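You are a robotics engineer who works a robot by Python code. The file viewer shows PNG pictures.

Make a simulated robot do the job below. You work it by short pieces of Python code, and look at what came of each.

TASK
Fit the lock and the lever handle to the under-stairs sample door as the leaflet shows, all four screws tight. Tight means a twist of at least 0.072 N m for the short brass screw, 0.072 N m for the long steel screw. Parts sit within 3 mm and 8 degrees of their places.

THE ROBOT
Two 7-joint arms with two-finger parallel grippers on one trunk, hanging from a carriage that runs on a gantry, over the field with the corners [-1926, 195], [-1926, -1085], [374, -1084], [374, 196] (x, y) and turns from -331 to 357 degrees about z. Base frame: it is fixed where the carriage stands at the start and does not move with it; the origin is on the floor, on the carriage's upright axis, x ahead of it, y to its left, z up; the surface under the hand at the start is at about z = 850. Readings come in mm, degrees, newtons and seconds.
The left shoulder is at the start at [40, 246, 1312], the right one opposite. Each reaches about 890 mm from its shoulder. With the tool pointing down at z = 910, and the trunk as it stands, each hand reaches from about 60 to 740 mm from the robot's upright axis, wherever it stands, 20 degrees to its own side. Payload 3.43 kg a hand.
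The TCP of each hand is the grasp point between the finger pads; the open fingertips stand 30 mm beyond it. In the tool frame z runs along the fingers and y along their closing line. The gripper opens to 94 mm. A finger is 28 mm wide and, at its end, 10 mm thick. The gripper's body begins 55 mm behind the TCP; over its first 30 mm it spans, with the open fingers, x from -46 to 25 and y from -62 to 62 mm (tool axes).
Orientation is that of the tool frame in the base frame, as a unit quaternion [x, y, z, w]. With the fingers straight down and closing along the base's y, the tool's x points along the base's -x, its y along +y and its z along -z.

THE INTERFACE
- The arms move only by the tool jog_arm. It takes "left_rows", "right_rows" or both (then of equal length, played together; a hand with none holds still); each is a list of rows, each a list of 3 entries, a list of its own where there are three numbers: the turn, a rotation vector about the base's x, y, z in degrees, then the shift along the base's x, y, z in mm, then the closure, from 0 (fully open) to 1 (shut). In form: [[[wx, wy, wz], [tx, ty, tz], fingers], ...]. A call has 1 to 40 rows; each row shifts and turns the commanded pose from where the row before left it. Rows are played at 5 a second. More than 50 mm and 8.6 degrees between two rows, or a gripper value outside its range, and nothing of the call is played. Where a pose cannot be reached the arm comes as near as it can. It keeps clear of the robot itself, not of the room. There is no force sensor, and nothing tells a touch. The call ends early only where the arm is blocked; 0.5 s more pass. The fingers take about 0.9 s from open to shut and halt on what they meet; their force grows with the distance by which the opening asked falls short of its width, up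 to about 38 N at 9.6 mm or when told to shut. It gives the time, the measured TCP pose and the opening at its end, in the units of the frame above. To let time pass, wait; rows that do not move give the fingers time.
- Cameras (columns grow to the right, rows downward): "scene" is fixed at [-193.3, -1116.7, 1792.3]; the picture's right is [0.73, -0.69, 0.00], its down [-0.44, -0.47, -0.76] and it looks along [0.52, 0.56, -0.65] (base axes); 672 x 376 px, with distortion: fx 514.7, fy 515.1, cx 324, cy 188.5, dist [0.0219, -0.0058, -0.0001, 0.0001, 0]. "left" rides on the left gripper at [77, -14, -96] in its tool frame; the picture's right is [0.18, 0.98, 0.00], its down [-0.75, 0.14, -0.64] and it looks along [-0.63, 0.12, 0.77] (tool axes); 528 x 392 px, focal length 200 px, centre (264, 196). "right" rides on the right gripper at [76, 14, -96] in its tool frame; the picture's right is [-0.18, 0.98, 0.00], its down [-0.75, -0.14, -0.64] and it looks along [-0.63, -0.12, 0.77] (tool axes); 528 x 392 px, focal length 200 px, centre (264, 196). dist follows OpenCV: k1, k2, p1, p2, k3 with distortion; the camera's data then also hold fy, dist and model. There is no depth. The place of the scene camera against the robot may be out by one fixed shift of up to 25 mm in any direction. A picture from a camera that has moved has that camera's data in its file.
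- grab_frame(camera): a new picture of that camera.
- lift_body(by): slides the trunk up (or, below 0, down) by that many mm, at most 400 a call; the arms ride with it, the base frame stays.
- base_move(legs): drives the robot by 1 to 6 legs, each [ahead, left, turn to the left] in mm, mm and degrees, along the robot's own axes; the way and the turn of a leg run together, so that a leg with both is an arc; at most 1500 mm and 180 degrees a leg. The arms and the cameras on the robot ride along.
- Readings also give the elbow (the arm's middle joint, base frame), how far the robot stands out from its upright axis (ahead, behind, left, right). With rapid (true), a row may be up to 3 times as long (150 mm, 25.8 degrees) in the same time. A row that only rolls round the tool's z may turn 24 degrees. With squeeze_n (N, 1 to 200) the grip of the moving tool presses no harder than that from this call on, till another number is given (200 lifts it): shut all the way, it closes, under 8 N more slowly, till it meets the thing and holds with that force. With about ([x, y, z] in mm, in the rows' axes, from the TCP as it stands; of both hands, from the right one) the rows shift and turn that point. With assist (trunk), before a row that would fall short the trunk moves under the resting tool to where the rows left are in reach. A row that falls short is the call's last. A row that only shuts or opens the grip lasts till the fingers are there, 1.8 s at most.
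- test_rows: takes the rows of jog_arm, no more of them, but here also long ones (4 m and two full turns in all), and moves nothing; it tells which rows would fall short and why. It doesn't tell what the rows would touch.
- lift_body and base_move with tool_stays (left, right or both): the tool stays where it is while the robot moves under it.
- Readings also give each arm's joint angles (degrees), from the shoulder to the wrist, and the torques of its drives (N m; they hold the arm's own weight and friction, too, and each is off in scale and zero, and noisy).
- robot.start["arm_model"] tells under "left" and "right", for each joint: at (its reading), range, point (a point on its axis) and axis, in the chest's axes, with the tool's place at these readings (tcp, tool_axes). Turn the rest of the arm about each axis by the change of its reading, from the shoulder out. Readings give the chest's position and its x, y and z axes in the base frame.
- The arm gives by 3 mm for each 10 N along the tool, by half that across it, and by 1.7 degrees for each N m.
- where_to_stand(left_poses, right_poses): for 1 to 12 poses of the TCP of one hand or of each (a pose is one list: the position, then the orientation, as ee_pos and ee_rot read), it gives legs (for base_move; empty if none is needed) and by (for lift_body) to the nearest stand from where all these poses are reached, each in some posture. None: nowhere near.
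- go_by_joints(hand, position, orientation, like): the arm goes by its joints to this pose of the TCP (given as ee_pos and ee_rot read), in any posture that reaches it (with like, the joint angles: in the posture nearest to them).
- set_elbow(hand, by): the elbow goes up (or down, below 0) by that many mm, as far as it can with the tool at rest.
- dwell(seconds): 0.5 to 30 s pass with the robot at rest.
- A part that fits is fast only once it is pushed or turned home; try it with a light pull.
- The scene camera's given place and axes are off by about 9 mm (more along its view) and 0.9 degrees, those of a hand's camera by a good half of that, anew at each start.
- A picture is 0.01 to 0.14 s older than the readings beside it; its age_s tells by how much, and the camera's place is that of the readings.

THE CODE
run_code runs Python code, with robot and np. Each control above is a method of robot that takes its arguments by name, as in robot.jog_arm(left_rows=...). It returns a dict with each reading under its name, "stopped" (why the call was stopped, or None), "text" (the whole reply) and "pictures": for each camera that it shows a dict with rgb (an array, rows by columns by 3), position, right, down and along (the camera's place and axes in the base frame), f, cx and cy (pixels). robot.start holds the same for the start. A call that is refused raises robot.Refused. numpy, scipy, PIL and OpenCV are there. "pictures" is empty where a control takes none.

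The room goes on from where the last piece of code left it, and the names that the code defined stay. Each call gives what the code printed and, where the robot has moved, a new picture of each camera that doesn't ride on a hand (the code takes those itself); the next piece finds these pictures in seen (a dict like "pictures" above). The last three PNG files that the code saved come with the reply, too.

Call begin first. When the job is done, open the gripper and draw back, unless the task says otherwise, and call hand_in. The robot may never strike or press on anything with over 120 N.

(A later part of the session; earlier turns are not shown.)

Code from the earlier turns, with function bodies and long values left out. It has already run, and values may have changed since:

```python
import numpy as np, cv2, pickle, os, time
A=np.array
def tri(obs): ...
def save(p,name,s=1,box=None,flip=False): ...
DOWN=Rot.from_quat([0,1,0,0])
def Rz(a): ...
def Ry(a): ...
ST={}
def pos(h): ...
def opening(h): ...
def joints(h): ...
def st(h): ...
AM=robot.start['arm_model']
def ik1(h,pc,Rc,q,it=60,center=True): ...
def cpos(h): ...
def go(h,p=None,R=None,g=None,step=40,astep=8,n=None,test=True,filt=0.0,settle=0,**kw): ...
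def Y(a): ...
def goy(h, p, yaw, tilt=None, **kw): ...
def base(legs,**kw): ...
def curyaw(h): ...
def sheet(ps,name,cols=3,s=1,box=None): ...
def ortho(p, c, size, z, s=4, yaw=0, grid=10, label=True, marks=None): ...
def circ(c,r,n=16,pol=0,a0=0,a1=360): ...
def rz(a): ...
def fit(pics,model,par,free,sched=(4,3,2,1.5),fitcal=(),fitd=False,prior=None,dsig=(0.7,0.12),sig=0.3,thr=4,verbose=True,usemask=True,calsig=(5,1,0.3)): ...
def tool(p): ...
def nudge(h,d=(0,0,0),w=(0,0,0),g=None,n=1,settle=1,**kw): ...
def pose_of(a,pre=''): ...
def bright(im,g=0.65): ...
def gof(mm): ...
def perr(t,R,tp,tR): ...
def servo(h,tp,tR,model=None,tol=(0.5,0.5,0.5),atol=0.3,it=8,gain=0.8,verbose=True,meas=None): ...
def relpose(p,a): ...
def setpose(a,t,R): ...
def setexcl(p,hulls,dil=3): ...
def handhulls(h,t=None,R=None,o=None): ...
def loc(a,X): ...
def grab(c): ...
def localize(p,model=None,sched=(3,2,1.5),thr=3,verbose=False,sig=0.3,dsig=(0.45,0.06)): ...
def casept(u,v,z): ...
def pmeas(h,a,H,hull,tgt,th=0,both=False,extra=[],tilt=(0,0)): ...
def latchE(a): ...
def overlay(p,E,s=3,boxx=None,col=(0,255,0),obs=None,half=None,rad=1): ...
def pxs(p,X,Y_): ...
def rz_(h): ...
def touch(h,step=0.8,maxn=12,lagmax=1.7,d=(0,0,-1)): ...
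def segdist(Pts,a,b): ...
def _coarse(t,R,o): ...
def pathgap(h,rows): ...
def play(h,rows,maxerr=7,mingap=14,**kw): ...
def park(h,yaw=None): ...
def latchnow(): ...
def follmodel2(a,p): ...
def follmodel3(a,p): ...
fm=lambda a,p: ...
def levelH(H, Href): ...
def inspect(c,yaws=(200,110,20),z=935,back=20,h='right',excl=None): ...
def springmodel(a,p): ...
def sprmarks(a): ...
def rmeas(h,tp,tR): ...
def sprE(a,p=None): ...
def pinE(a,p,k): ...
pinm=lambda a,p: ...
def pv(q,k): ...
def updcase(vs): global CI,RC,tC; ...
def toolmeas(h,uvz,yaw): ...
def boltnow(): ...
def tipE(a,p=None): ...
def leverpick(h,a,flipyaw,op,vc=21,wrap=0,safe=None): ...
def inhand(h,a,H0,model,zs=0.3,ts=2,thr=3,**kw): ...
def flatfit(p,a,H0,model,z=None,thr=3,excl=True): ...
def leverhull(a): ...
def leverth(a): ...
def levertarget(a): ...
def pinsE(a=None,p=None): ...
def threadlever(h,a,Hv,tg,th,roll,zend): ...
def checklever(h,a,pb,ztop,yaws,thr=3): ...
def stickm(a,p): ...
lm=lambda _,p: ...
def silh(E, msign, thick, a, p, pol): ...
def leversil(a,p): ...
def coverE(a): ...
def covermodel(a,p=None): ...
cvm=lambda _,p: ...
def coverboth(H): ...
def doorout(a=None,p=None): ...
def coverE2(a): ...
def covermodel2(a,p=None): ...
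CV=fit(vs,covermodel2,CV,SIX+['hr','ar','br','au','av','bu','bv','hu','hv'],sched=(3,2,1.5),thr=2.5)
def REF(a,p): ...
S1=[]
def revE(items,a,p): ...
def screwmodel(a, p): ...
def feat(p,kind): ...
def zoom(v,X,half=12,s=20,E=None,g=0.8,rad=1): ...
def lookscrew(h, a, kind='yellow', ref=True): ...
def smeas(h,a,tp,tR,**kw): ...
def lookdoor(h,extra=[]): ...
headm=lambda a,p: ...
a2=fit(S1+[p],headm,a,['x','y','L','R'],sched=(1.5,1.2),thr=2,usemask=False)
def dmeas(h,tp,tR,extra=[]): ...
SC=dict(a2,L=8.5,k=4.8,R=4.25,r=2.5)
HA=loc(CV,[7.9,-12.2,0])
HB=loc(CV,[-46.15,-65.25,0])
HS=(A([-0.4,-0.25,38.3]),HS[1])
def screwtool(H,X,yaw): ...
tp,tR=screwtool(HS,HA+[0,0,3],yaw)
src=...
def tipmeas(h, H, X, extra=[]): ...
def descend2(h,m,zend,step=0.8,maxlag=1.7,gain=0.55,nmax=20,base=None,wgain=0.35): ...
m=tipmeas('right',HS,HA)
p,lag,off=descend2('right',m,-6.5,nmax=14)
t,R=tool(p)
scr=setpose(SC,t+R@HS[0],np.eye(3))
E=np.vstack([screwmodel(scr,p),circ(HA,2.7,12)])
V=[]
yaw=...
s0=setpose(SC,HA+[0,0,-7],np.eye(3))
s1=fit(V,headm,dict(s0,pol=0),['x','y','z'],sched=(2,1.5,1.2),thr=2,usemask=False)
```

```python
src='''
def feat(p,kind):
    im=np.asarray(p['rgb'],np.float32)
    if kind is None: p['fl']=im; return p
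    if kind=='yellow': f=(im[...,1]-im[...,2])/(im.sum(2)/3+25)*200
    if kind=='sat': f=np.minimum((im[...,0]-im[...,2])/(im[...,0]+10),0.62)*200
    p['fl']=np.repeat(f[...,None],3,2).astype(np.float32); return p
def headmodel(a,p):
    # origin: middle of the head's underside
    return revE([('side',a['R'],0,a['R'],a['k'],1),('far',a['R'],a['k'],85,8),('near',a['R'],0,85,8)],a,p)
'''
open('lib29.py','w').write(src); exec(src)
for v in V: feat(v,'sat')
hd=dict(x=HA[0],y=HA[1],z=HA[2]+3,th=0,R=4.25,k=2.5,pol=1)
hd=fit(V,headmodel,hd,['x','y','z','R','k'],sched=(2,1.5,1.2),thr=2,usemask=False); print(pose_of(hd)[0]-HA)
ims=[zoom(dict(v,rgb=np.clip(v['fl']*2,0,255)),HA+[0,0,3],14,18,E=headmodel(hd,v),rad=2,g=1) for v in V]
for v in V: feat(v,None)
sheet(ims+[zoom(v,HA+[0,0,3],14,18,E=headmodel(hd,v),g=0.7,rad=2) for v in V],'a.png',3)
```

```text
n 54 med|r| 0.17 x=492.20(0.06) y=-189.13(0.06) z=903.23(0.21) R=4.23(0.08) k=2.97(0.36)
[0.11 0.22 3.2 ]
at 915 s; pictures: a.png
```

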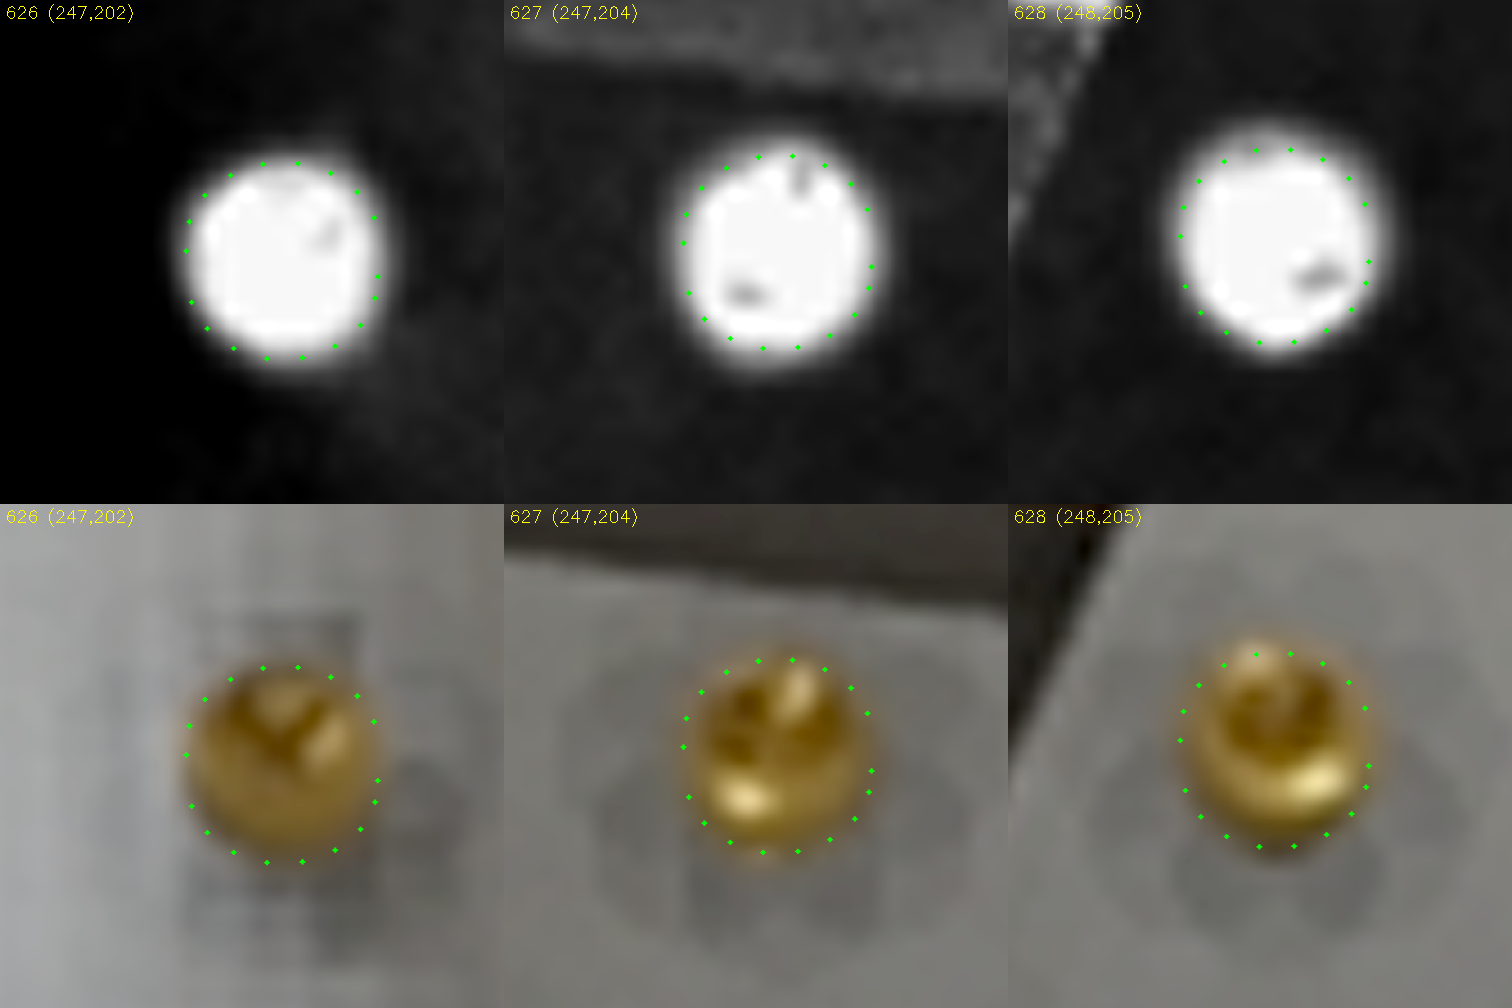

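```python
HD={'A':hd}
go('right',cpos('right')+[0,0,25])
a=dict(a2,x=670.45,y=-154.4); yaw=100
tp=A([a['x'],a['y'],850+9.3+30])
goy('right',[tp[0],tp[1],965],yaw,g=gof(22),filt=0.6)
go('right',tp+[0,0,12],Y(yaw),step=15,settle=1)
p=lookdoor('right'); print(p['loc'],p['d'])
a3=fit(S1+[p],headm,a,['x','y'],sched=(1.5,1.2),thr=2,usemask=False)
sheet([zoom(v,loc(a3,[0,0,8]),14,16,E=screwmodel(a3,v),rad=2,g=0.6) for v in S1+[p]],'a.png',4)
save(bright(overlay(p,REF({},p),2)),'b.png')
```

```text
(15, 0.06, [0.27, 0.22, 0.29]) [-0.06  0.93  0.21  0.02 -0.01 -0.01]
n 55 med|r| 0.36 x=670.33(0.06) y=-154.37(0.09)
at 919 s; pictures: scene, a.png, b.png
```

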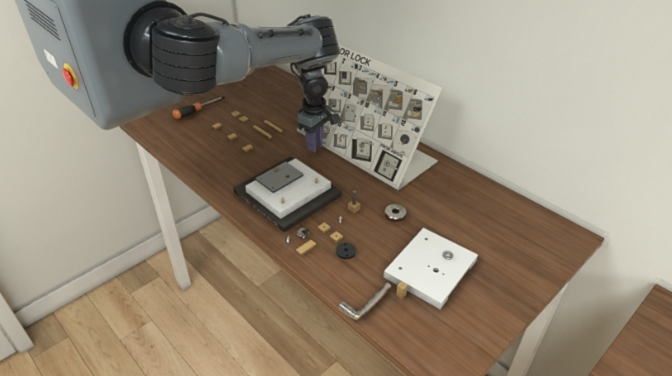

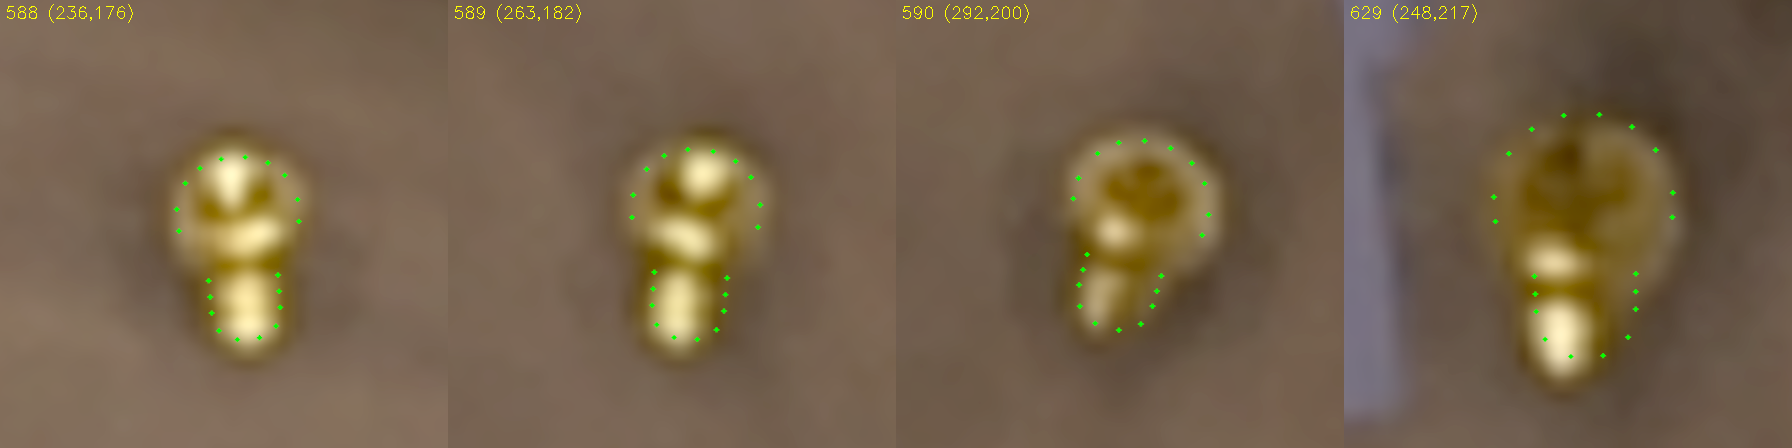

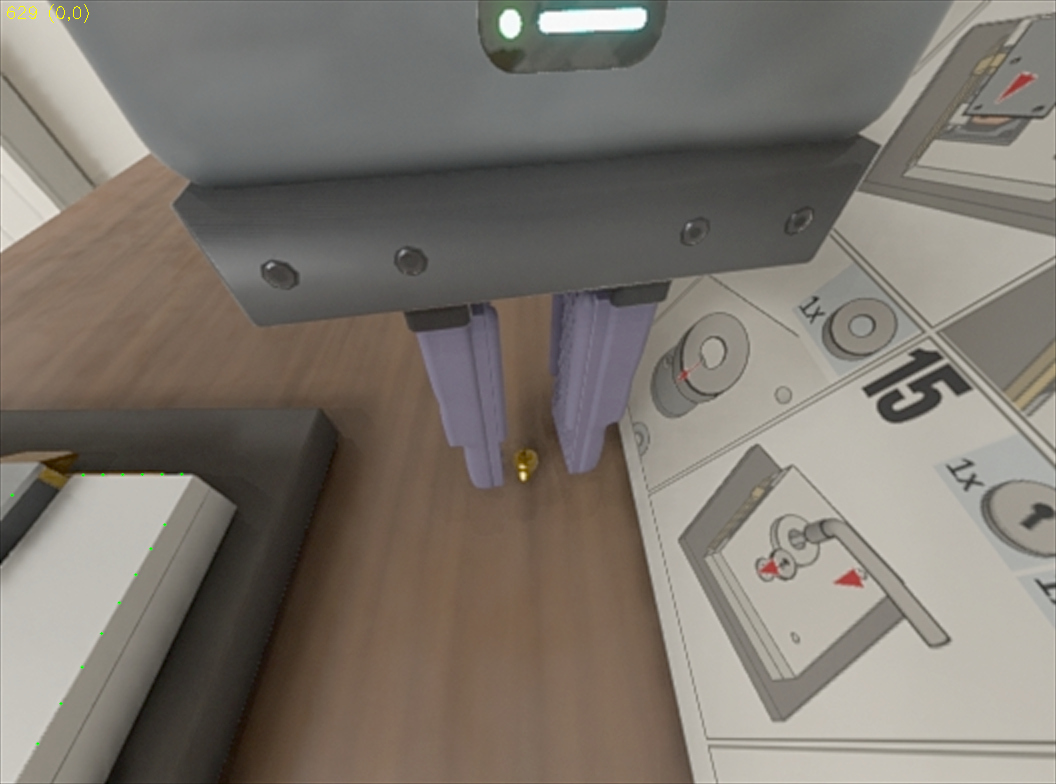

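```python
SC2=dict(a3,R=4.4)
def m2():
    p=grab('right'); setexcl(p,handhulls('right',*tool(p))[:4],0)
    localize(p,lambda _,q:np.vstack([REF({},q),headm(SC2,q)]),sched=(2,1.5,1.2)); t,R=tool(p); e,w=perr(t,R,tp,Y(100)); return p,e,w
tp=A([SC2['x'],SC2['y'],850+9.2+30])
nudge('right',tp+[0,0,0.5]-tool(p)[0],n=3)
p,e,w=servo('right',None,None,meas=m2,tol=(0.45,0.45,0.6),atol=0.4,verbose=2,it=10,gain=0.6)
nudge('right',g=gof(12),settle=1)
p1=m2()[0]
sheet([zoom(v,loc(SC2,[0,0,8]),35,10,E=screwmodel(SC2,v),g=0.6) for v in (p,p1)],'a.png',2)
```

```text
servo 0 e [-1.55  0.39 -1.61] w [ 0.06 -0.07 -0.07] (27, 0.07, [0.17, 0.16, 0.12]) id 630
servo 1 e [-0.43  0.97 -0.52] w [ 0.13 -0.05 -0.04] (26, 0.06, [0.17, 0.16, 0.13]) id 631
servo 2 e [ 0.64 -0.13 -0.48] w [ 0.12 -0.03 -0.07] (27, 0.1, [0.16, 0.16, 0.12]) id 632
servo 3 e [ 0.74 -0.2  -0.43] w [ 0.11 -0.04 -0.08] (27, 0.12, [0.16, 0.16, 0.12]) id 633
servo 4 e [-0.74  0.09  0.39] w [-0.27  0.33 -0.05] (27, 0.11, [0.16, 0.16, 0.12]) id 634
servo 5 e [-0.11 -0.3  -0.24] w [ 0.17 -0.13 -0.09] (20, 0.12, [0.16, 0.27, 0.38]) id 635
at 924 s; pictures: scene, a.png
```

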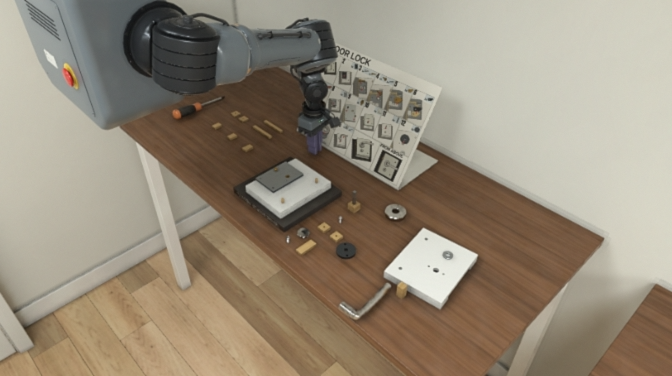

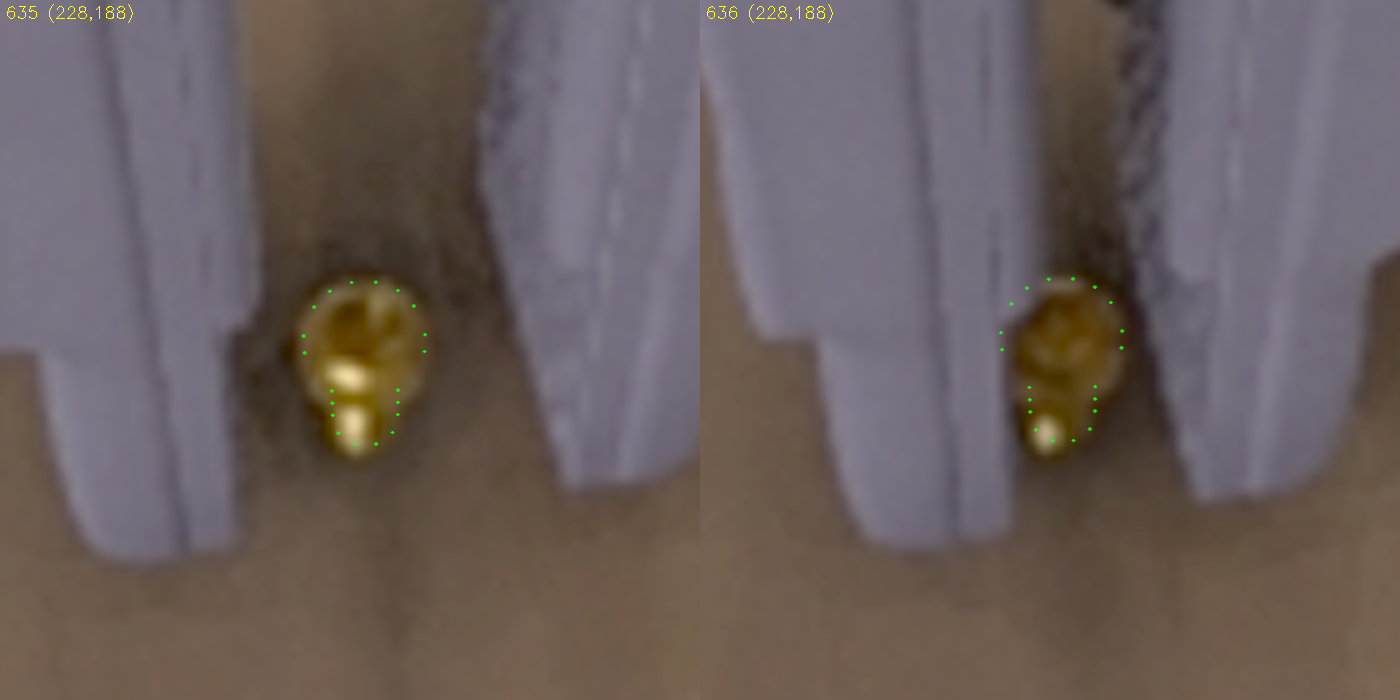

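```python
nudge('right',g=1,settle=2,squeeze_n=20)
p2=m2()[0]; print(opening('right'),tool(p2)[0],p2['loc'])
HS=relpose(p2,SC2); print(HS[0])
nudge('right',[0,0,25],n=4)
go('right',[cpos('right')[0]-10,cpos('right')[1],965],step=20)
HB=A([437.9,-242.35,899.8])
yaw=170
HS=(A([HS[0][0],-0.25,HS[0][2]]),HS[1])
tp,tR=screwtool(HS,HB+[0,0,4],yaw)
goy('right',tp+[0,0,22],yaw,filt=0.6,settle=1); st('right')
go('right',tp+[0,0,1],tR,step=10,settle=1)
p,e,w=servo('right',None,None,meas=dmeas('right',tp,tR),tol=(0.4,0.4,0.8),atol=0.4,verbose=2,it=8,gain=0.7)
t,R=tool(p); scr=setpose(SC2,t+R@HS[0],np.eye(3))
E=np.vstack([screwmodel(scr,p),circ(HB,2.7,12)])
sheet([zoom(p,HB,28,14,E=E,g=0.7),zoom(p,HB,28,14,g=0.7)],'a.png',2)
```

```text
8.0 [ 670.22 -154.38  889.59] (6, 0.11, [0.45, 0.27, 0.4])
[-0.09 -0.24 39.59]
right pos [ 439.1 -240.6  964.5] yaw 169.9 z [-0.002, 0.0, -1.0] open 8.0 j [89.1, 18.5, -128.0, 121.3, -56.3, -19.5, 17.0] t 930.3
servo 0 e [-2.38  1.23  1.1 ] w [-0.12  0.03  0.2 ] (83, 0.16, [0.14, 0.14, 0.08]) id 638
servo 1 e [ 0.14  0.59 -0.08] w [-0.17 -0.05 -0.31] (82, 0.17, [0.14, 0.14, 0.08]) id 639
servo 2 e [ 1.07 -0.31 -1.03] w [-0.11 -0.07 -0.3 ] (83, 0.18, [0.15, 0.14, 0.08]) id 640
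servo 3 e [-0.18 -0.69 -0.09] w [0.24 0.36 0.22] (82, 0.15, [0.15, 0.15, 0.08]) id 641
servo 4 e [0.18 0.1  0.04] w [ 0.29 -0.35  0.12] (83, 0.16, [0.14, 0.15, 0.08]) id 642
at 934 s; pictures: scene, a.png
```

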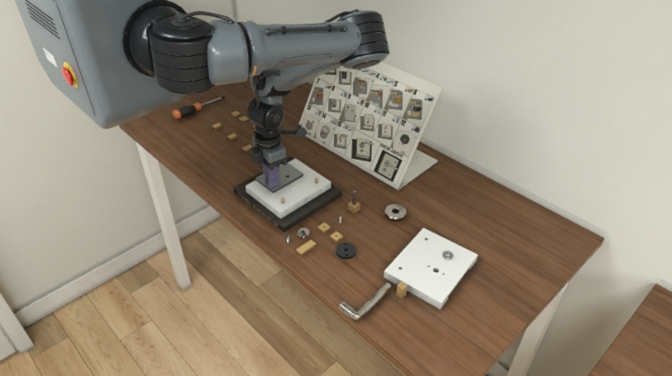

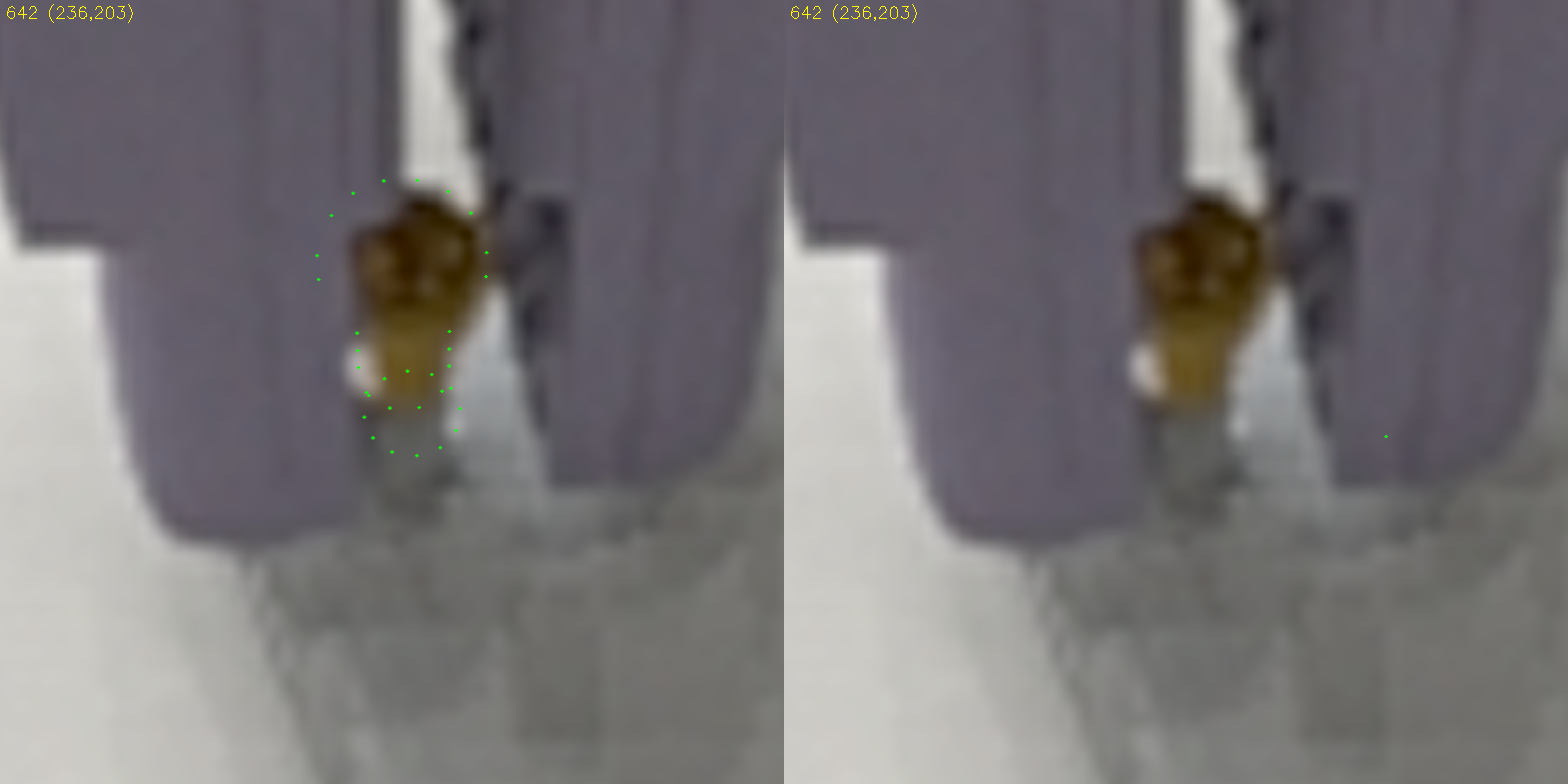

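```python
m=tipmeas('right',HS,HB)
p,lag,off=descend2('right',m,-5.9,nmax=16)
t,R=tool(p); scr=setpose(SC2,t+R@HS[0],np.eye(3))
E=np.vstack([screwmodel(scr,p),circ(HB,2.7,12)])
sheet([zoom(p,HB,28,14,E=E,g=0.7),zoom(p,HB,28,14,g=0.7)],'a.png',2)
```

```text
0 644 tip [ 0.39 -0.97  4.02] w [-0.2   0.04] lag 0.8 [16.75  6.32  2.5   0.    0.04] 8.0
1 645 tip [ 0.45 -0.65  3.02] w [-0.21 -0.03] lag 0.7 [16.26  6.31  2.04 -0.02  0.06] 8.0
2 646 tip [-0.17  0.08  2.96] w [-0.13 -0.02] lag 1.1 [16.35  6.36  2.2  -0.12  0.05] 8.0
3 647 tip [-0.21  0.04  1.91] w [-0.15 -0.08] lag 0.8 [16.52  6.21  2.25 -0.05  0.05] 8.0
4 648 tip [0.51 0.81 0.79] w [-0.19 -0.1 ] lag 0.5 [16.5   6.49  2.   -0.2   0.09] 8.0
5 649 tip [ 0.19 -0.41 -0.25] w [ 0.55 -0.07] lag -0.1 [16.32  6.25  2.2  -0.05  0.06] 8.0
6 650 tip [-0.96  0.36 -1.41] w [0.18 0.25] lag -0.4 [16.45  6.22  2.61 -0.04  0.04] 8.0
7 651 tip [ 0.14 -0.58 -2.38] w [-0.15  0.  ] lag -0.5 [16.77  6.67  2.37  0.01  0.03] 8.0
8 652 tip [ 0.31  0.62 -2.56] w [-0.19 -0.02] lag 0.3 [16.03  6.43  1.86  0.01  0.1 ] 8.0
9 653 tip [ 0.31  0.75 -2.6 ] w [-0.16  0.11] lag 0.8 [15.57  5.4   2.31 -0.23  0.07] 8.0
10 654 tip [ 0.28  0.28 -2.67] w [0.09 0.06] lag 1.6 [15.65  4.24  1.39 -0.56  0.08] 8.0
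11 655 tip [ 0.22  0.16 -2.77] w [0.11 0.15] lag 2.3 [14.57  4.27  1.19 -0.32  0.1 ] 8.0
at 940 s; pictures: scene, a.png
```

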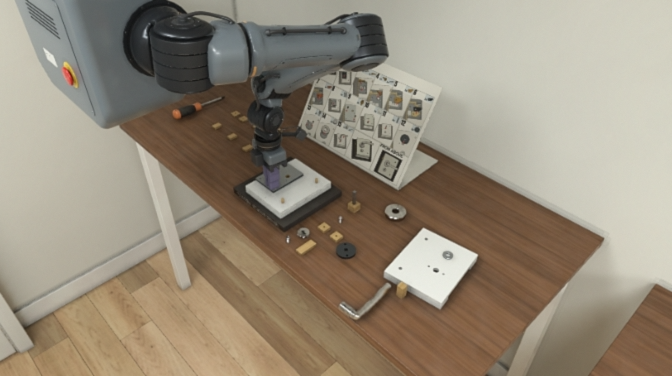

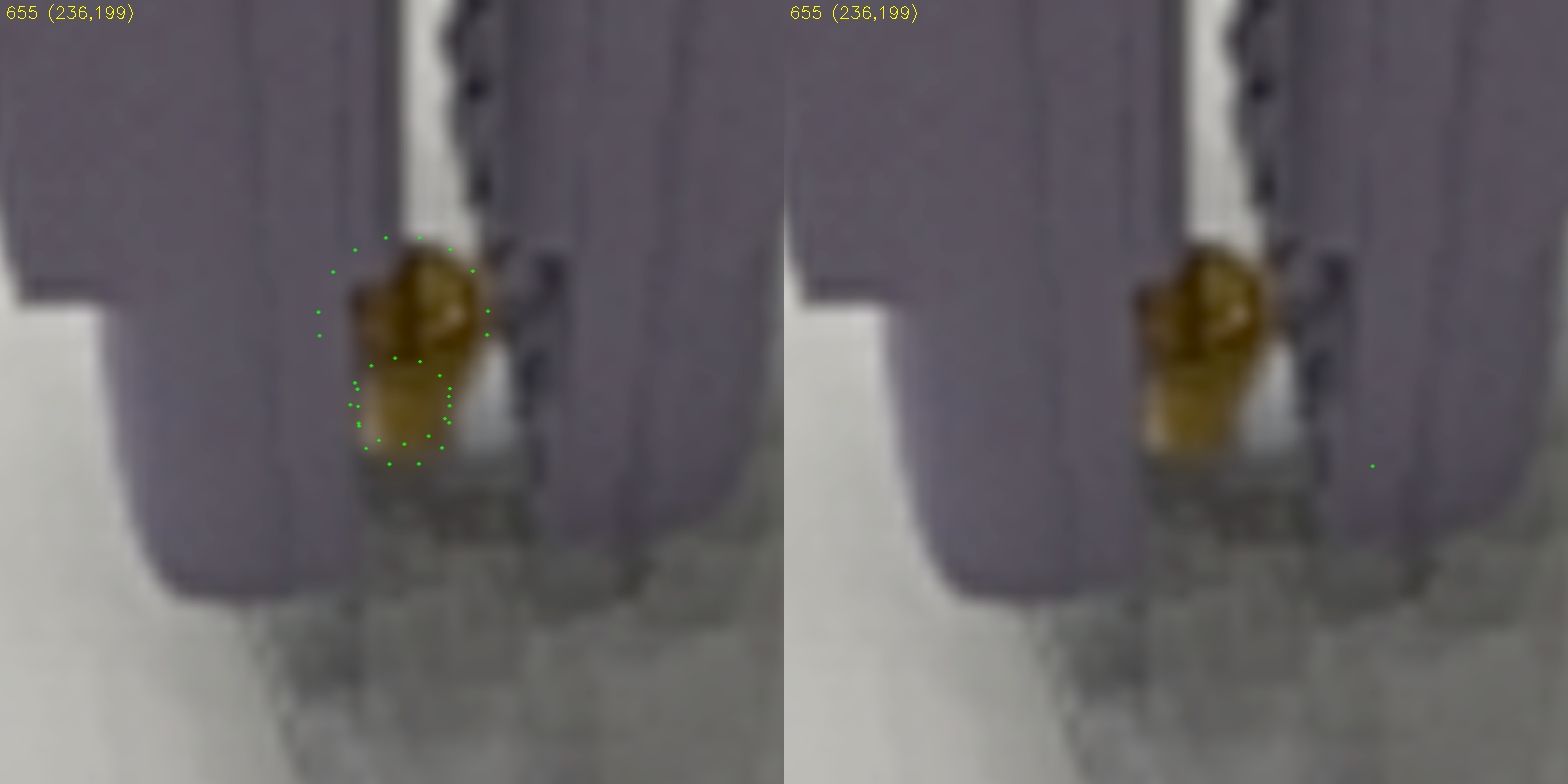

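```python
def rep2(m,h,off):
    p,e,w=m(); print(p['id'],'tip',p['tip'],'w',w[:2],'lag %.1f'%(p['z']-cpos(h)[2]-off),A(ST[h+'_joint torques'])[[0,2,3,4,6]]); return p
for d in ([0,-0.5,0.9],[0,-0.5,0],[-0.5,0,0],[0,-0.4,0]):
    nudge('right',d); p=rep2(m,'right',off)
    if p['z']<-3.3: break
```

```text
656 tip [ 0.02 -0.14 -2.75] w [0.05 0.28] lag 1.4 [14.31  4.35  2.12 -0.38  0.04]
657 tip [-1.09 -0.69 -4.22] w [-0.01  0.09] lag -0.1 [16.92  5.29  2.56 -0.7   0.02]
at 941 s; pictures: scene
```

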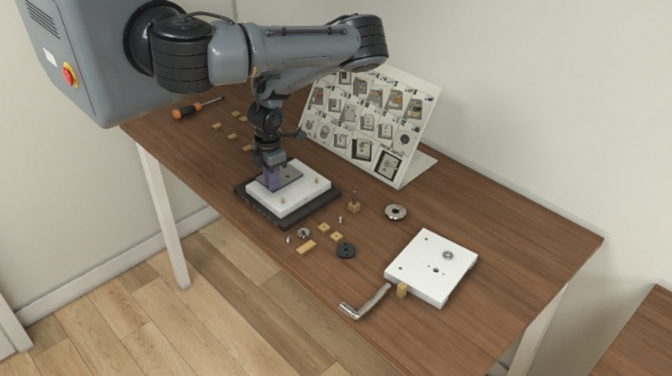

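```python
m=tipmeas('right',HS,HB+[-0.5,-0.5,0])
p,lag,off2=descend2('right',m,-5.9,nmax=5,base=off,maxlag=1.5)
nudge('right',g=gof(20),settle=2,squeeze_n=200)
nudge('right',[0,0,15],n=2)
nudge('right',g=0.3,settle=1)
V=[]
for yaw in (220,130,40):
    b_=rz(yaw)@A([-12,0,0])
    goy('right',HB+b_+[0,0,46],yaw,g=0.3,filt=0.6,settle=1); V.append(lookdoor('right')); print(V[-1]['loc'])
for v in V: feat(v,'sat')
hd=dict(HD['A'],x=HB[0],y=HB[1],z=HB[2]+3,R=4.25,k=3)
hd=fit(V,headmodel,hd,['x','y','z'],sched=(2.5,1.5,1.2),thr=2,usemask=False); print(pose_of(hd)[0]-HB); HD['B']=hd
for v in V: feat(v,None)
sheet([zoom(v,HB+[0,0,3],14,18,E=headmodel(hd,v),g=0.7,rad=2) for v in V],'a.png',3)
save(bright(overlay(V[1],REF({},p),2)),'b.png')
```

```text
0 659 tip [-0.5  -0.1  -5.01] w [0.19 0.06] lag -0.1 [16.13  5.82  2.23 -0.46  0.12] 7.9
1 660 tip [-0.49 -0.08 -5.05] w [0.19 0.06] lag 0.7 [16.25  5.91  2.31 -0.33  0.07] 7.9
2 661 tip [-0.07  0.29 -5.96] w [0.23 0.06] lag 0.6 [16.25  5.43  2.13 -0.61  0.01] 8.0
(94, 0.17, [0.14, 0.13, 0.09])
(109, 0.15, [0.17, 0.13, 0.09])
(82, 0.1, [0.13, 0.17, 0.16])
n 53 med|r| 0.22 x=438.33(0.06) y=-242.28(0.06) z=902.90(0.11)
[0.43 0.07 3.1 ]
at 953 s; pictures: scene, a.png, b.png
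```

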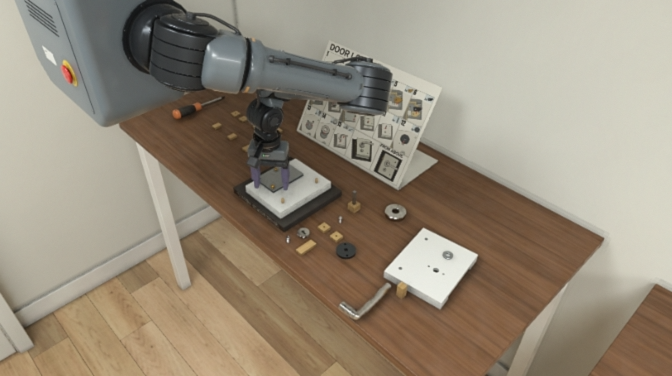

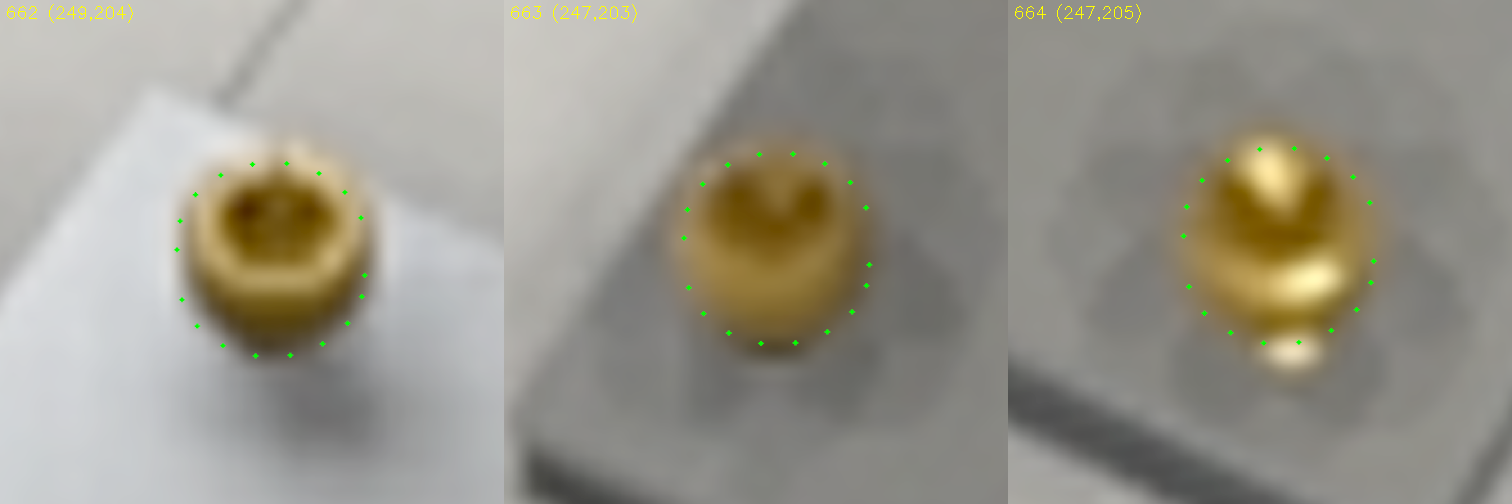

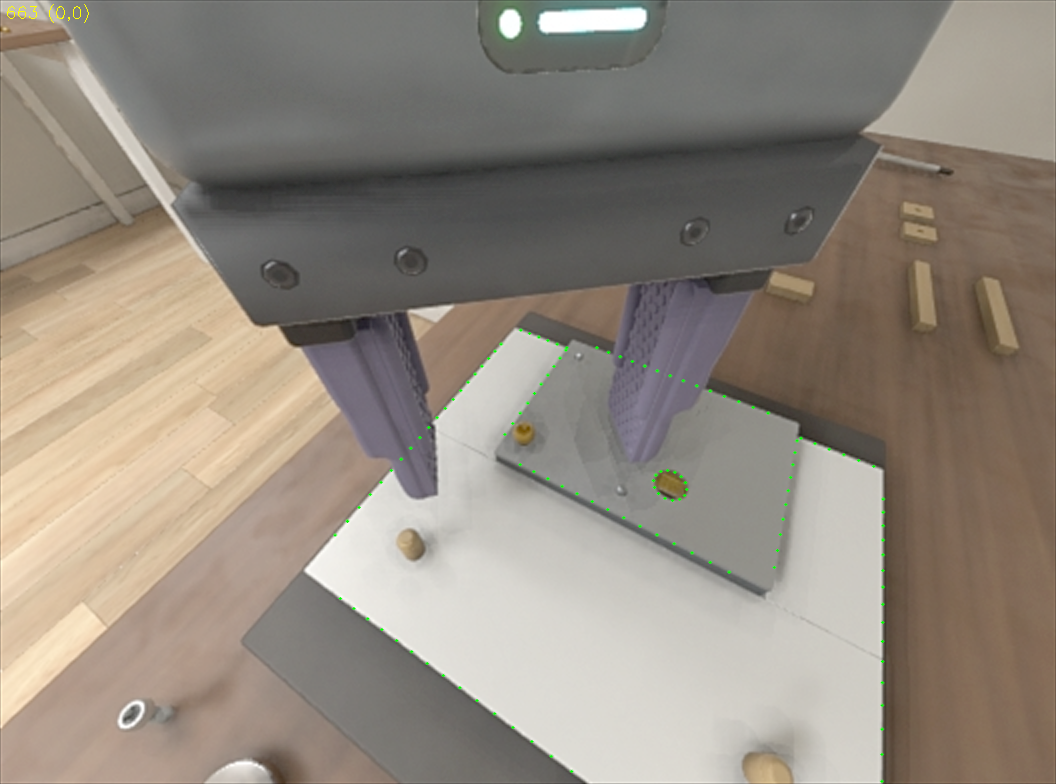

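```python
go('right',cpos('right')+[0,0,40])
park('right')
for k,v in ST.items(): print(k,v)
b=A(ST['robot x, y, heading']); 
for h in('left','right'):
    for nm in('_elbow','_ee_pos'):
        r_=A(ST[h+nm])[:2]-b[:2]; print(h+nm,r_,'->',A([180,-20])+rz(40)[:2,:2]@r_)
for h in AM: print(h,AM[h]['range'])
```

```text
stopped None
time 957.2
left_ee_pos [427.8, 239.3, 1072.6]
left_ee_rot [0.819, 0.574, 0.0, 0.0]
left_opening 84.2
left_joint angles [94.1, 86.2, -112.5, 134.9, -76.6, -12.6, 27.4]
left_joint torques [7.44, -3.39, 9.74, 2.54, -0.21, -0.12, 0.36]
left_elbow [242.9, 444.9, 1412.2]
right_ee_pos [426.6, -518.8, 1076.3]
right_ee_rot [0.818, -0.575, -0.002, -0.003]
right_opening 66.0
right_joint angles [98.7, 86.1, -116.6, 134.9, -76.5, -11.8, 27.2]
right_joint torques [8.11, -2.85, 6.99, 0.82, -0.23, 0.04, 0.09]
right_elbow [239.4, -720.4, 1412.2]
trunk travel left (down, up) [-730.0, 51.0]
robot x, y, heading [150.3, -139.0, -0.2]
stands out [353.0, 94.0, 654.0, 654.0]
chest position [149.1, -139.3, 1419.4]
chest axes [[1.0, -0.004, 0.0001], [0.004, 1.0, 0.0001], [-0.0001, -0.0001, 1.0]]
arm_model {'left': {'at': [105.26, 12.63, -105.84, 69.49, -83.65, 18.26, 145.81], 'range': [[-66.0, 170.0], [-23.0, 147.0], [-147.0, 147.0], [2.0, 144.0], [-84.0, 84.0], [-115.0, 115.0], [-172.0, 172.0]], 'point': [[40.0, 173.2, 0.0], [40.0, 246.2, 0.0], [135.7, 268.4, 26.1], [367.5, 290.9, 80.5], [558.3, 80.4, 60.6], [578.6, 94.2, -13.6], [578.6, 94.1, -68.6]], 'axis': [[0.0, -1.0, 0.0], [-0.2631, 0.0, 0.9648], [-0.9414, -0.2186, -0.2568], [0.1955, 0.2664, -0.9438], [-0.7855, -0.5336, -0.3134], [-0.5619, 0.8272, -0.0001], [-0.0001, 0.0001, 1.0]], 'slides': [False, False, False, False, False, False, False], 'tcp': [578.6, 94.1, -203.6], 'tool_axes': [[-1.0, 0.0001, -0.0001], [0.0001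, 1.0, -0.0001], [0.0001, -0.0001, -1.0]]}, 'right': {'at': [-29.09, 138.56, 43.52, 125.82, -65.34, 33.9, 163.63], 'range': [[-66.0, 170.0], [-23.0, 147.0], [-147.0, 147.0], [2.0, 144.0], [-84.0, 84.0], [-115.0, 115.0], [-172.0, 172.0]], 'point': [[40.0, -173.2, 0.0], [40.0, -246.2, 0.0], [77.0, -313.4, 66.6], [190.2, -454.2, 223.4], [351.0, -233.5, 142.8], [392.9, -245.8, 78.0], [392.9, -245.8, 23.0]], 'axis': [[0.0, -1.0, 0.0], [-0.8738, 0.0, 0.4862], [0.3645, -0.6618, 0.6551], [-0.3685, 0.5436, 0.7541], [0.796, -0.2345, 0.558], [0.2827, 0.9592, -0.0001], [0.0003, -0.0002, -1.0]], 'slides': [False, False, False, False, False, False, False], 'tcp': [392.9, -245.8, -112.0], 'tool_axes': [[-1.0, 0.0008, -0.0003], [0.0008, 1.0, -0.0002], [0.0003, -0.0002, -1.0]]}}
right joints allow a turn about the tool's z of [140.0, -200.0]
left joints allow a turn about the tool's z of [200.0, -140.0]
right hand out of reach, approached as far as the arm can row 1 (row 1: the arm would meet the other arm; short by 7.0 mm and 0.0 degrees)
left_elbow [ 92.6 583.9] -> [-124.39  486.82]
left_ee_pos [277.5 378.3] -> [149.41 448.17]
right_elbow [  89.1 -581.4] -> [ 621.97 -408.11]
right_ee_pos [ 276.3 -379.8] -> [ 635.79 -133.34]
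left [[-66.0, 170.0], [-23.0, 147.0], [-147.0, 147.0], [2.0, 144.0], [-84.0, 84.0], [-115.0, 115.0], [-172.0, 172.0]]
right [[-66.0, 170.0], [-23.0, 147.0], [-147.0, 147.0], [2.0, 144.0], [-84.0, 84.0], [-115.0, 115.0], [-172.0, 172.0]]
at 957 s; pictures: scene
```

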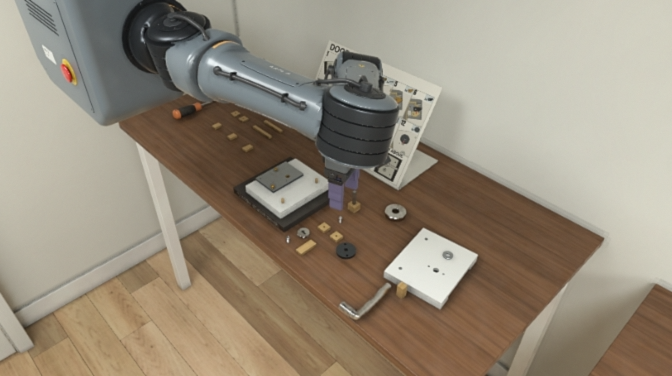

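```python
def chestat(x,y,hd,z=1419): return A([x,y,z],float),rz(hd)
def ikrep(h,p,R,ch,q0=None):
    c,C=ch; q,e,el=ik1(h,C.T@(A(p,float)-c),C.T@R.as_matrix(),joints(h) if q0 is None else q0,it=100)
    return 'e %.1f q %s elbow %s'%(e,np.round(q).astype(int).tolist(),np.round(C@el+c))
for b in ((180,-40,40),(200,-40,45),(220,-20,50)):
    print(b)
    for p_,yw in (((540,310,880),180),((560,330,960),180),((560,290,960),90),((500,310,960),60),((660,300,940),130)):
        print('  ',p_,yw,ikrep('right',p_,Y(yw),chestat(*b)))
RH=Rz(90)*Ry(-90)*DOWN; print(RH.as_matrix())
for P_ in ((500,-20,1060),(540,-40,1060),(540,-60,1080)):
    print(P_,ikrep('right',P_,RH,chestat(150,-140,0)),'|',ikrep('left',A(P_)+[0,0,80],Y(-180),chestat(150,-140,0)))
```

```text
(180, -40, 40)
   (540, 310, 880) 180 e 0.0 q [61, -9, -93, 36, -67, -18, -7] elbow [ 534.   48. 1258.]
   (560, 330, 960) 180 e 0.0 q [77, -9, -112, 47, -67, 4, 10] elbow [ 560.   66. 1336.]
   (560, 290, 960) 90 e 0.0 q [80, -1, -113, 64, -65, 0, 107] elbow [ 602.   34. 1347.]
   (500, 310, 960) 60 e 0.0 q [79, -7, -112, 63, -66, -1, 142] elbow [ 572.   59. 1342.]
   (660, 300, 940) 130 e 0.0 q [75, -6, -113, 33, -66, 8, 44] elbow [ 572.   51. 1319.]
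(200, -40, 45)
   (540, 310, 880) 180 e 0.0 q [65, -2, -103, 51, -65, -12, 8] elbow [ 587.   58. 1270.]
   (560, 330, 960) 180 e 0.0 q [79, -2, -113, 60, -65, 2, 19] elbow [ 608.   74. 1345.]
   (560, 290, 960) 90 e 0.0 q [81, 5, -114, 73, -64, -2, 114] elbow [ 641.   47. 1353.]
   (500, 310, 960) 60 e 0.0 q [80, -2, -113, 71, -65, -2, 150] elbow [ 608.   76. 1348.]
   (660, 300, 940) 130 e 0.0 q [76, 6, -110, 52, -65, 2, 54] elbow [ 638.   42. 1328.]
(220, -20, 50)
   (540, 310, 880) 180 e 0.0 q [67, 8, -107, 68, -63, -14, 20] elbow [ 645.   80. 1278.]
   (560, 330, 960) 180 e 0.0 q [81, 8, -114, 75, -64, -2, 29] elbow [ 662.   96. 1354.]
   (560, 290, 960) 90 e 0.0 q [82, 14, -114, 86, -63, -6, 122] elbow [ 687.   71. 1357.]
   (500, 310, 960) 60 e 0.0 q [81, 5, -115, 84, -64, -6, 159] elbow [ 652.  106. 1355.]
   (660, 300, 940) 130 e 0.0 q [78, 18, -111, 70, -63, -3, 64] elbow [ 699.   50. 1337.]
[[ 0. -1.  0.]
 [-0.  0.  1.]
 [-1.  0. -0.]]
(500, -20, 1060) e 0.0 q [33, 30, -78, 98, -11, 22, 34] elbow [ 362. -528. 1162.] | e 0.0 q [113, 28, -119, 129, -64, 5, 8] elbow [ 483.  239. 1529.]
(540, -40, 1060) e 0.0 q [37, 30, -78, 93, -12, 27, 37] elbow [ 378. -532. 1176.] | e 0.0 q [113, 23, -119, 120, -63, 9, 3] elbow [ 493.  216. 1529.]
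(540, -60, 1080) e 0.0 q [38, 35, -77, 98, -12, 27, 40] elbow [ 376. -553. 1188.] | e 0.0 q [116, 20, -118, 119, -62, 12, 6] elbow [ 491.  198. 1548.]
at 957 s; pictures: none, as the robot has not moved
```

```python
def baseto(x,y,hd,turnfirst=True):
    b=A(ST['robot x, y, heading']); d=A([x,y])-b[:2]; dh=hd-b[2]; legs=[]
    if turnfirst:
        if abs(dh)>0.5: legs.append([0,0,float(dh)])
        v=rz(-hd)[:2,:2]@d
        if np.linalg.norm(d)>2: legs.append([float(v[0]),float(v[1]),0])
    else:
        v=rz(-b[2])[:2,:2]@d
        if np.linalg.norm(d)>2: legs.append([float(v[0]),float(v[1]),0])
        if abs(dh)>0.5: legs.append([0,0,float(dh)])
    return base(legs)
baseto(200,-45,45)
print(ST['left_elbow'],pos('left'),pos('right'),curyaw('right'))
D1=[]
goy('right',[560,150,1020],120,g=0,filt=0.6)
for c,yaw,z in (((520,300),100,950),((620,310),130,935),((540,312),180,945)):
    goy('right',[c[0],c[1],z],yaw,g=0,filt=0.6,settle=1); D1.append(grab('right')); st('right')
sheet([bright(v['rgb'],0.8) for v in D1],'a.png',2,s=1.5)
```

```text
base [199.6, -45.1, 44.9] [199.2, -43.1, 1419.3]
[-146.4, 433.8, 1408.6] [ 127.7  421.5 1073.2] [ 665.  -115.4 1076.4] 154.81823302678507
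right pos [521. 302. 950.] yaw 99.8 z [0.001, 0.004, -1.0] open 93.9 j [76.6, 1.4, -108.2, 70.0, -68.0, -6.5, 104.4] t 964.1
right pos [616.8 307.6 933.9] yaw 130.2 z [0.0, -0.0, -1.0] open 93.9 j [79.3, 2.0, -117.5, 56.9, -60.7, 5.5, 63.7] t 966.0
right pos [540.1 312.6 942.8] yaw -179.8 z [0.002, 0.002, -1.0] open 93.9 j [85.8, -4.7, -127.8, 68.2, -53.3, 9.0, 32.0] t 968.2
at 968 s; pictures: scene, a.png
```

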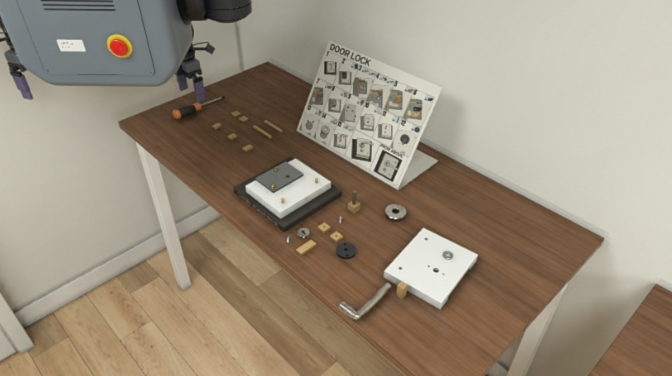

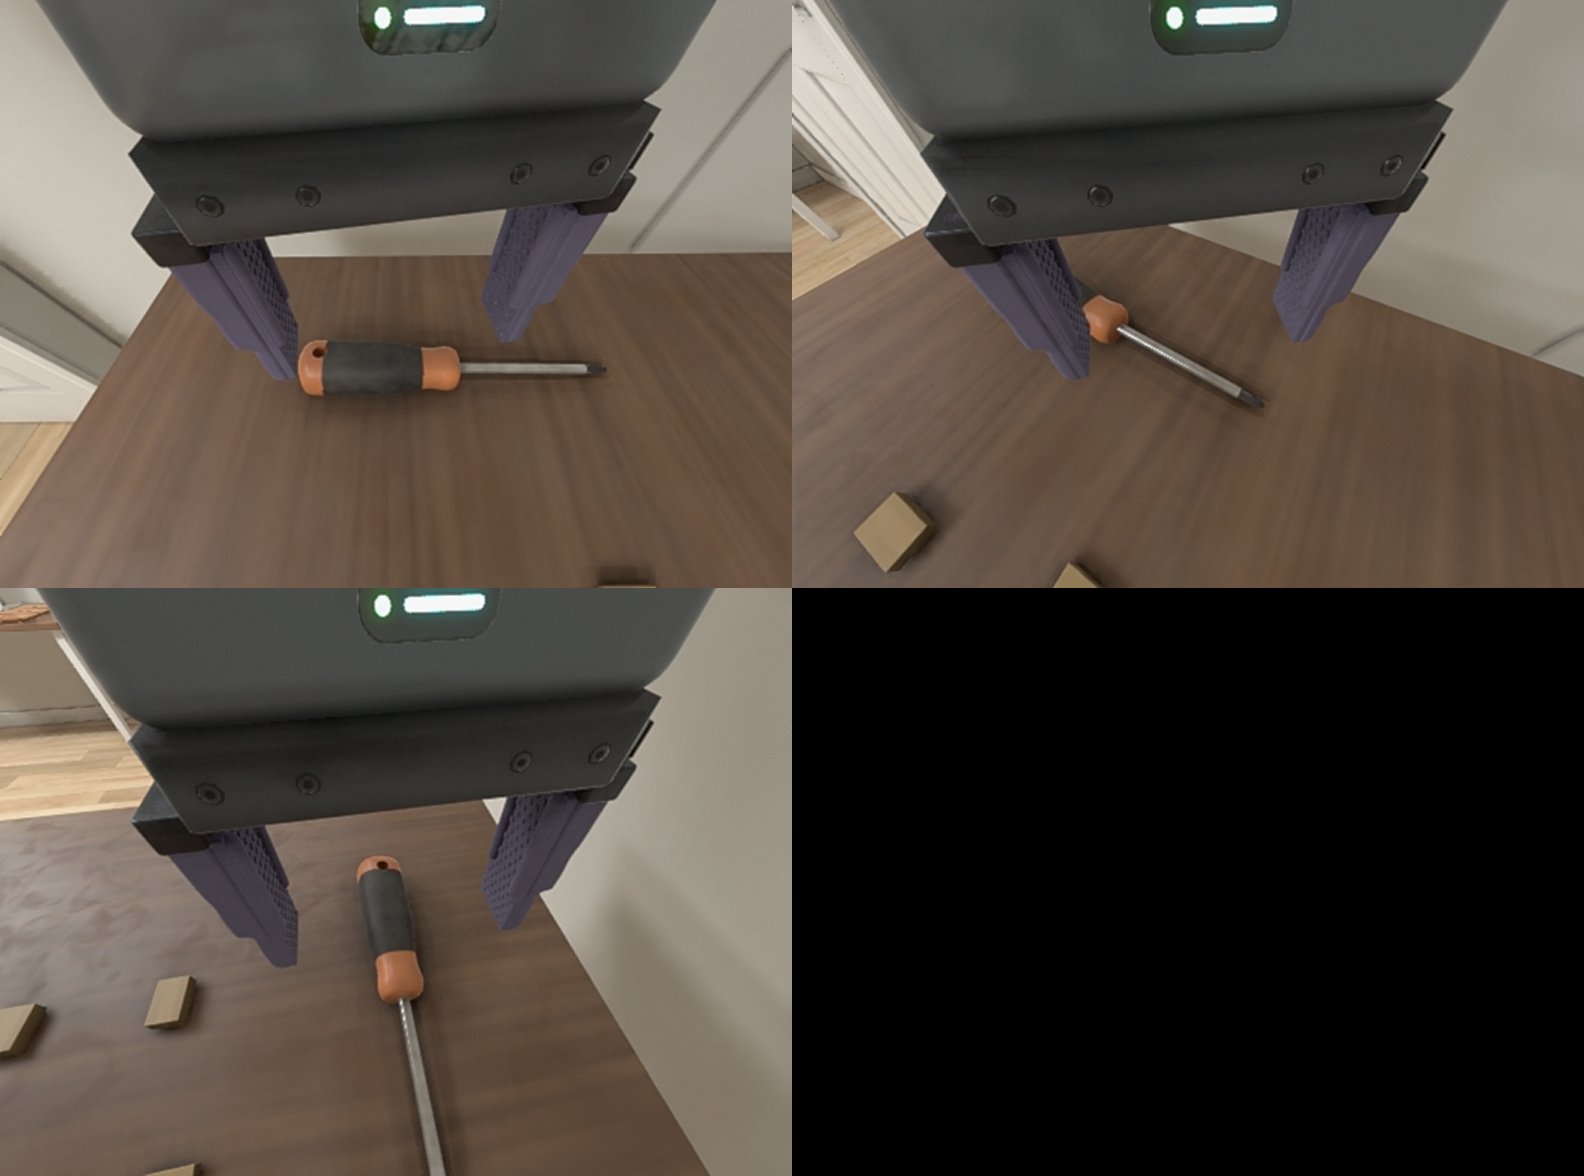

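```python
f=lambda X,Y_:((X%792+.5)/1.5-.5,(Y_%588+.5)/1.5-.5)
tipD=tri([(D1[0],*f(606,370)),(D1[1],*f(1263,405))]); print(tipD)
jn=tri([(D1[0],*f(460,368)),(D1[1],*f(1120,328)),(D1[2],*f(403,1000))]); print(jn)
ims=[bright(ortho(v,(575,318),(80,260),867,5,grid=10),0.7) for v in D1]
sheet(ims,'a.png',3)
sheet([zoom(D1[0],tipD[0]-[8,0,0],22,16),zoom(D1[1],tipD[0]-[8,0,0],22,16)],'b.png',2)
```

```text
(array([662.89, 312.89, 855.56]), [0.86, 0.99])
(array([562.36, 311.42, 862.85]), [0.72, 0.35, 0.41])
at 968 s; pictures: a.png, b.png
```

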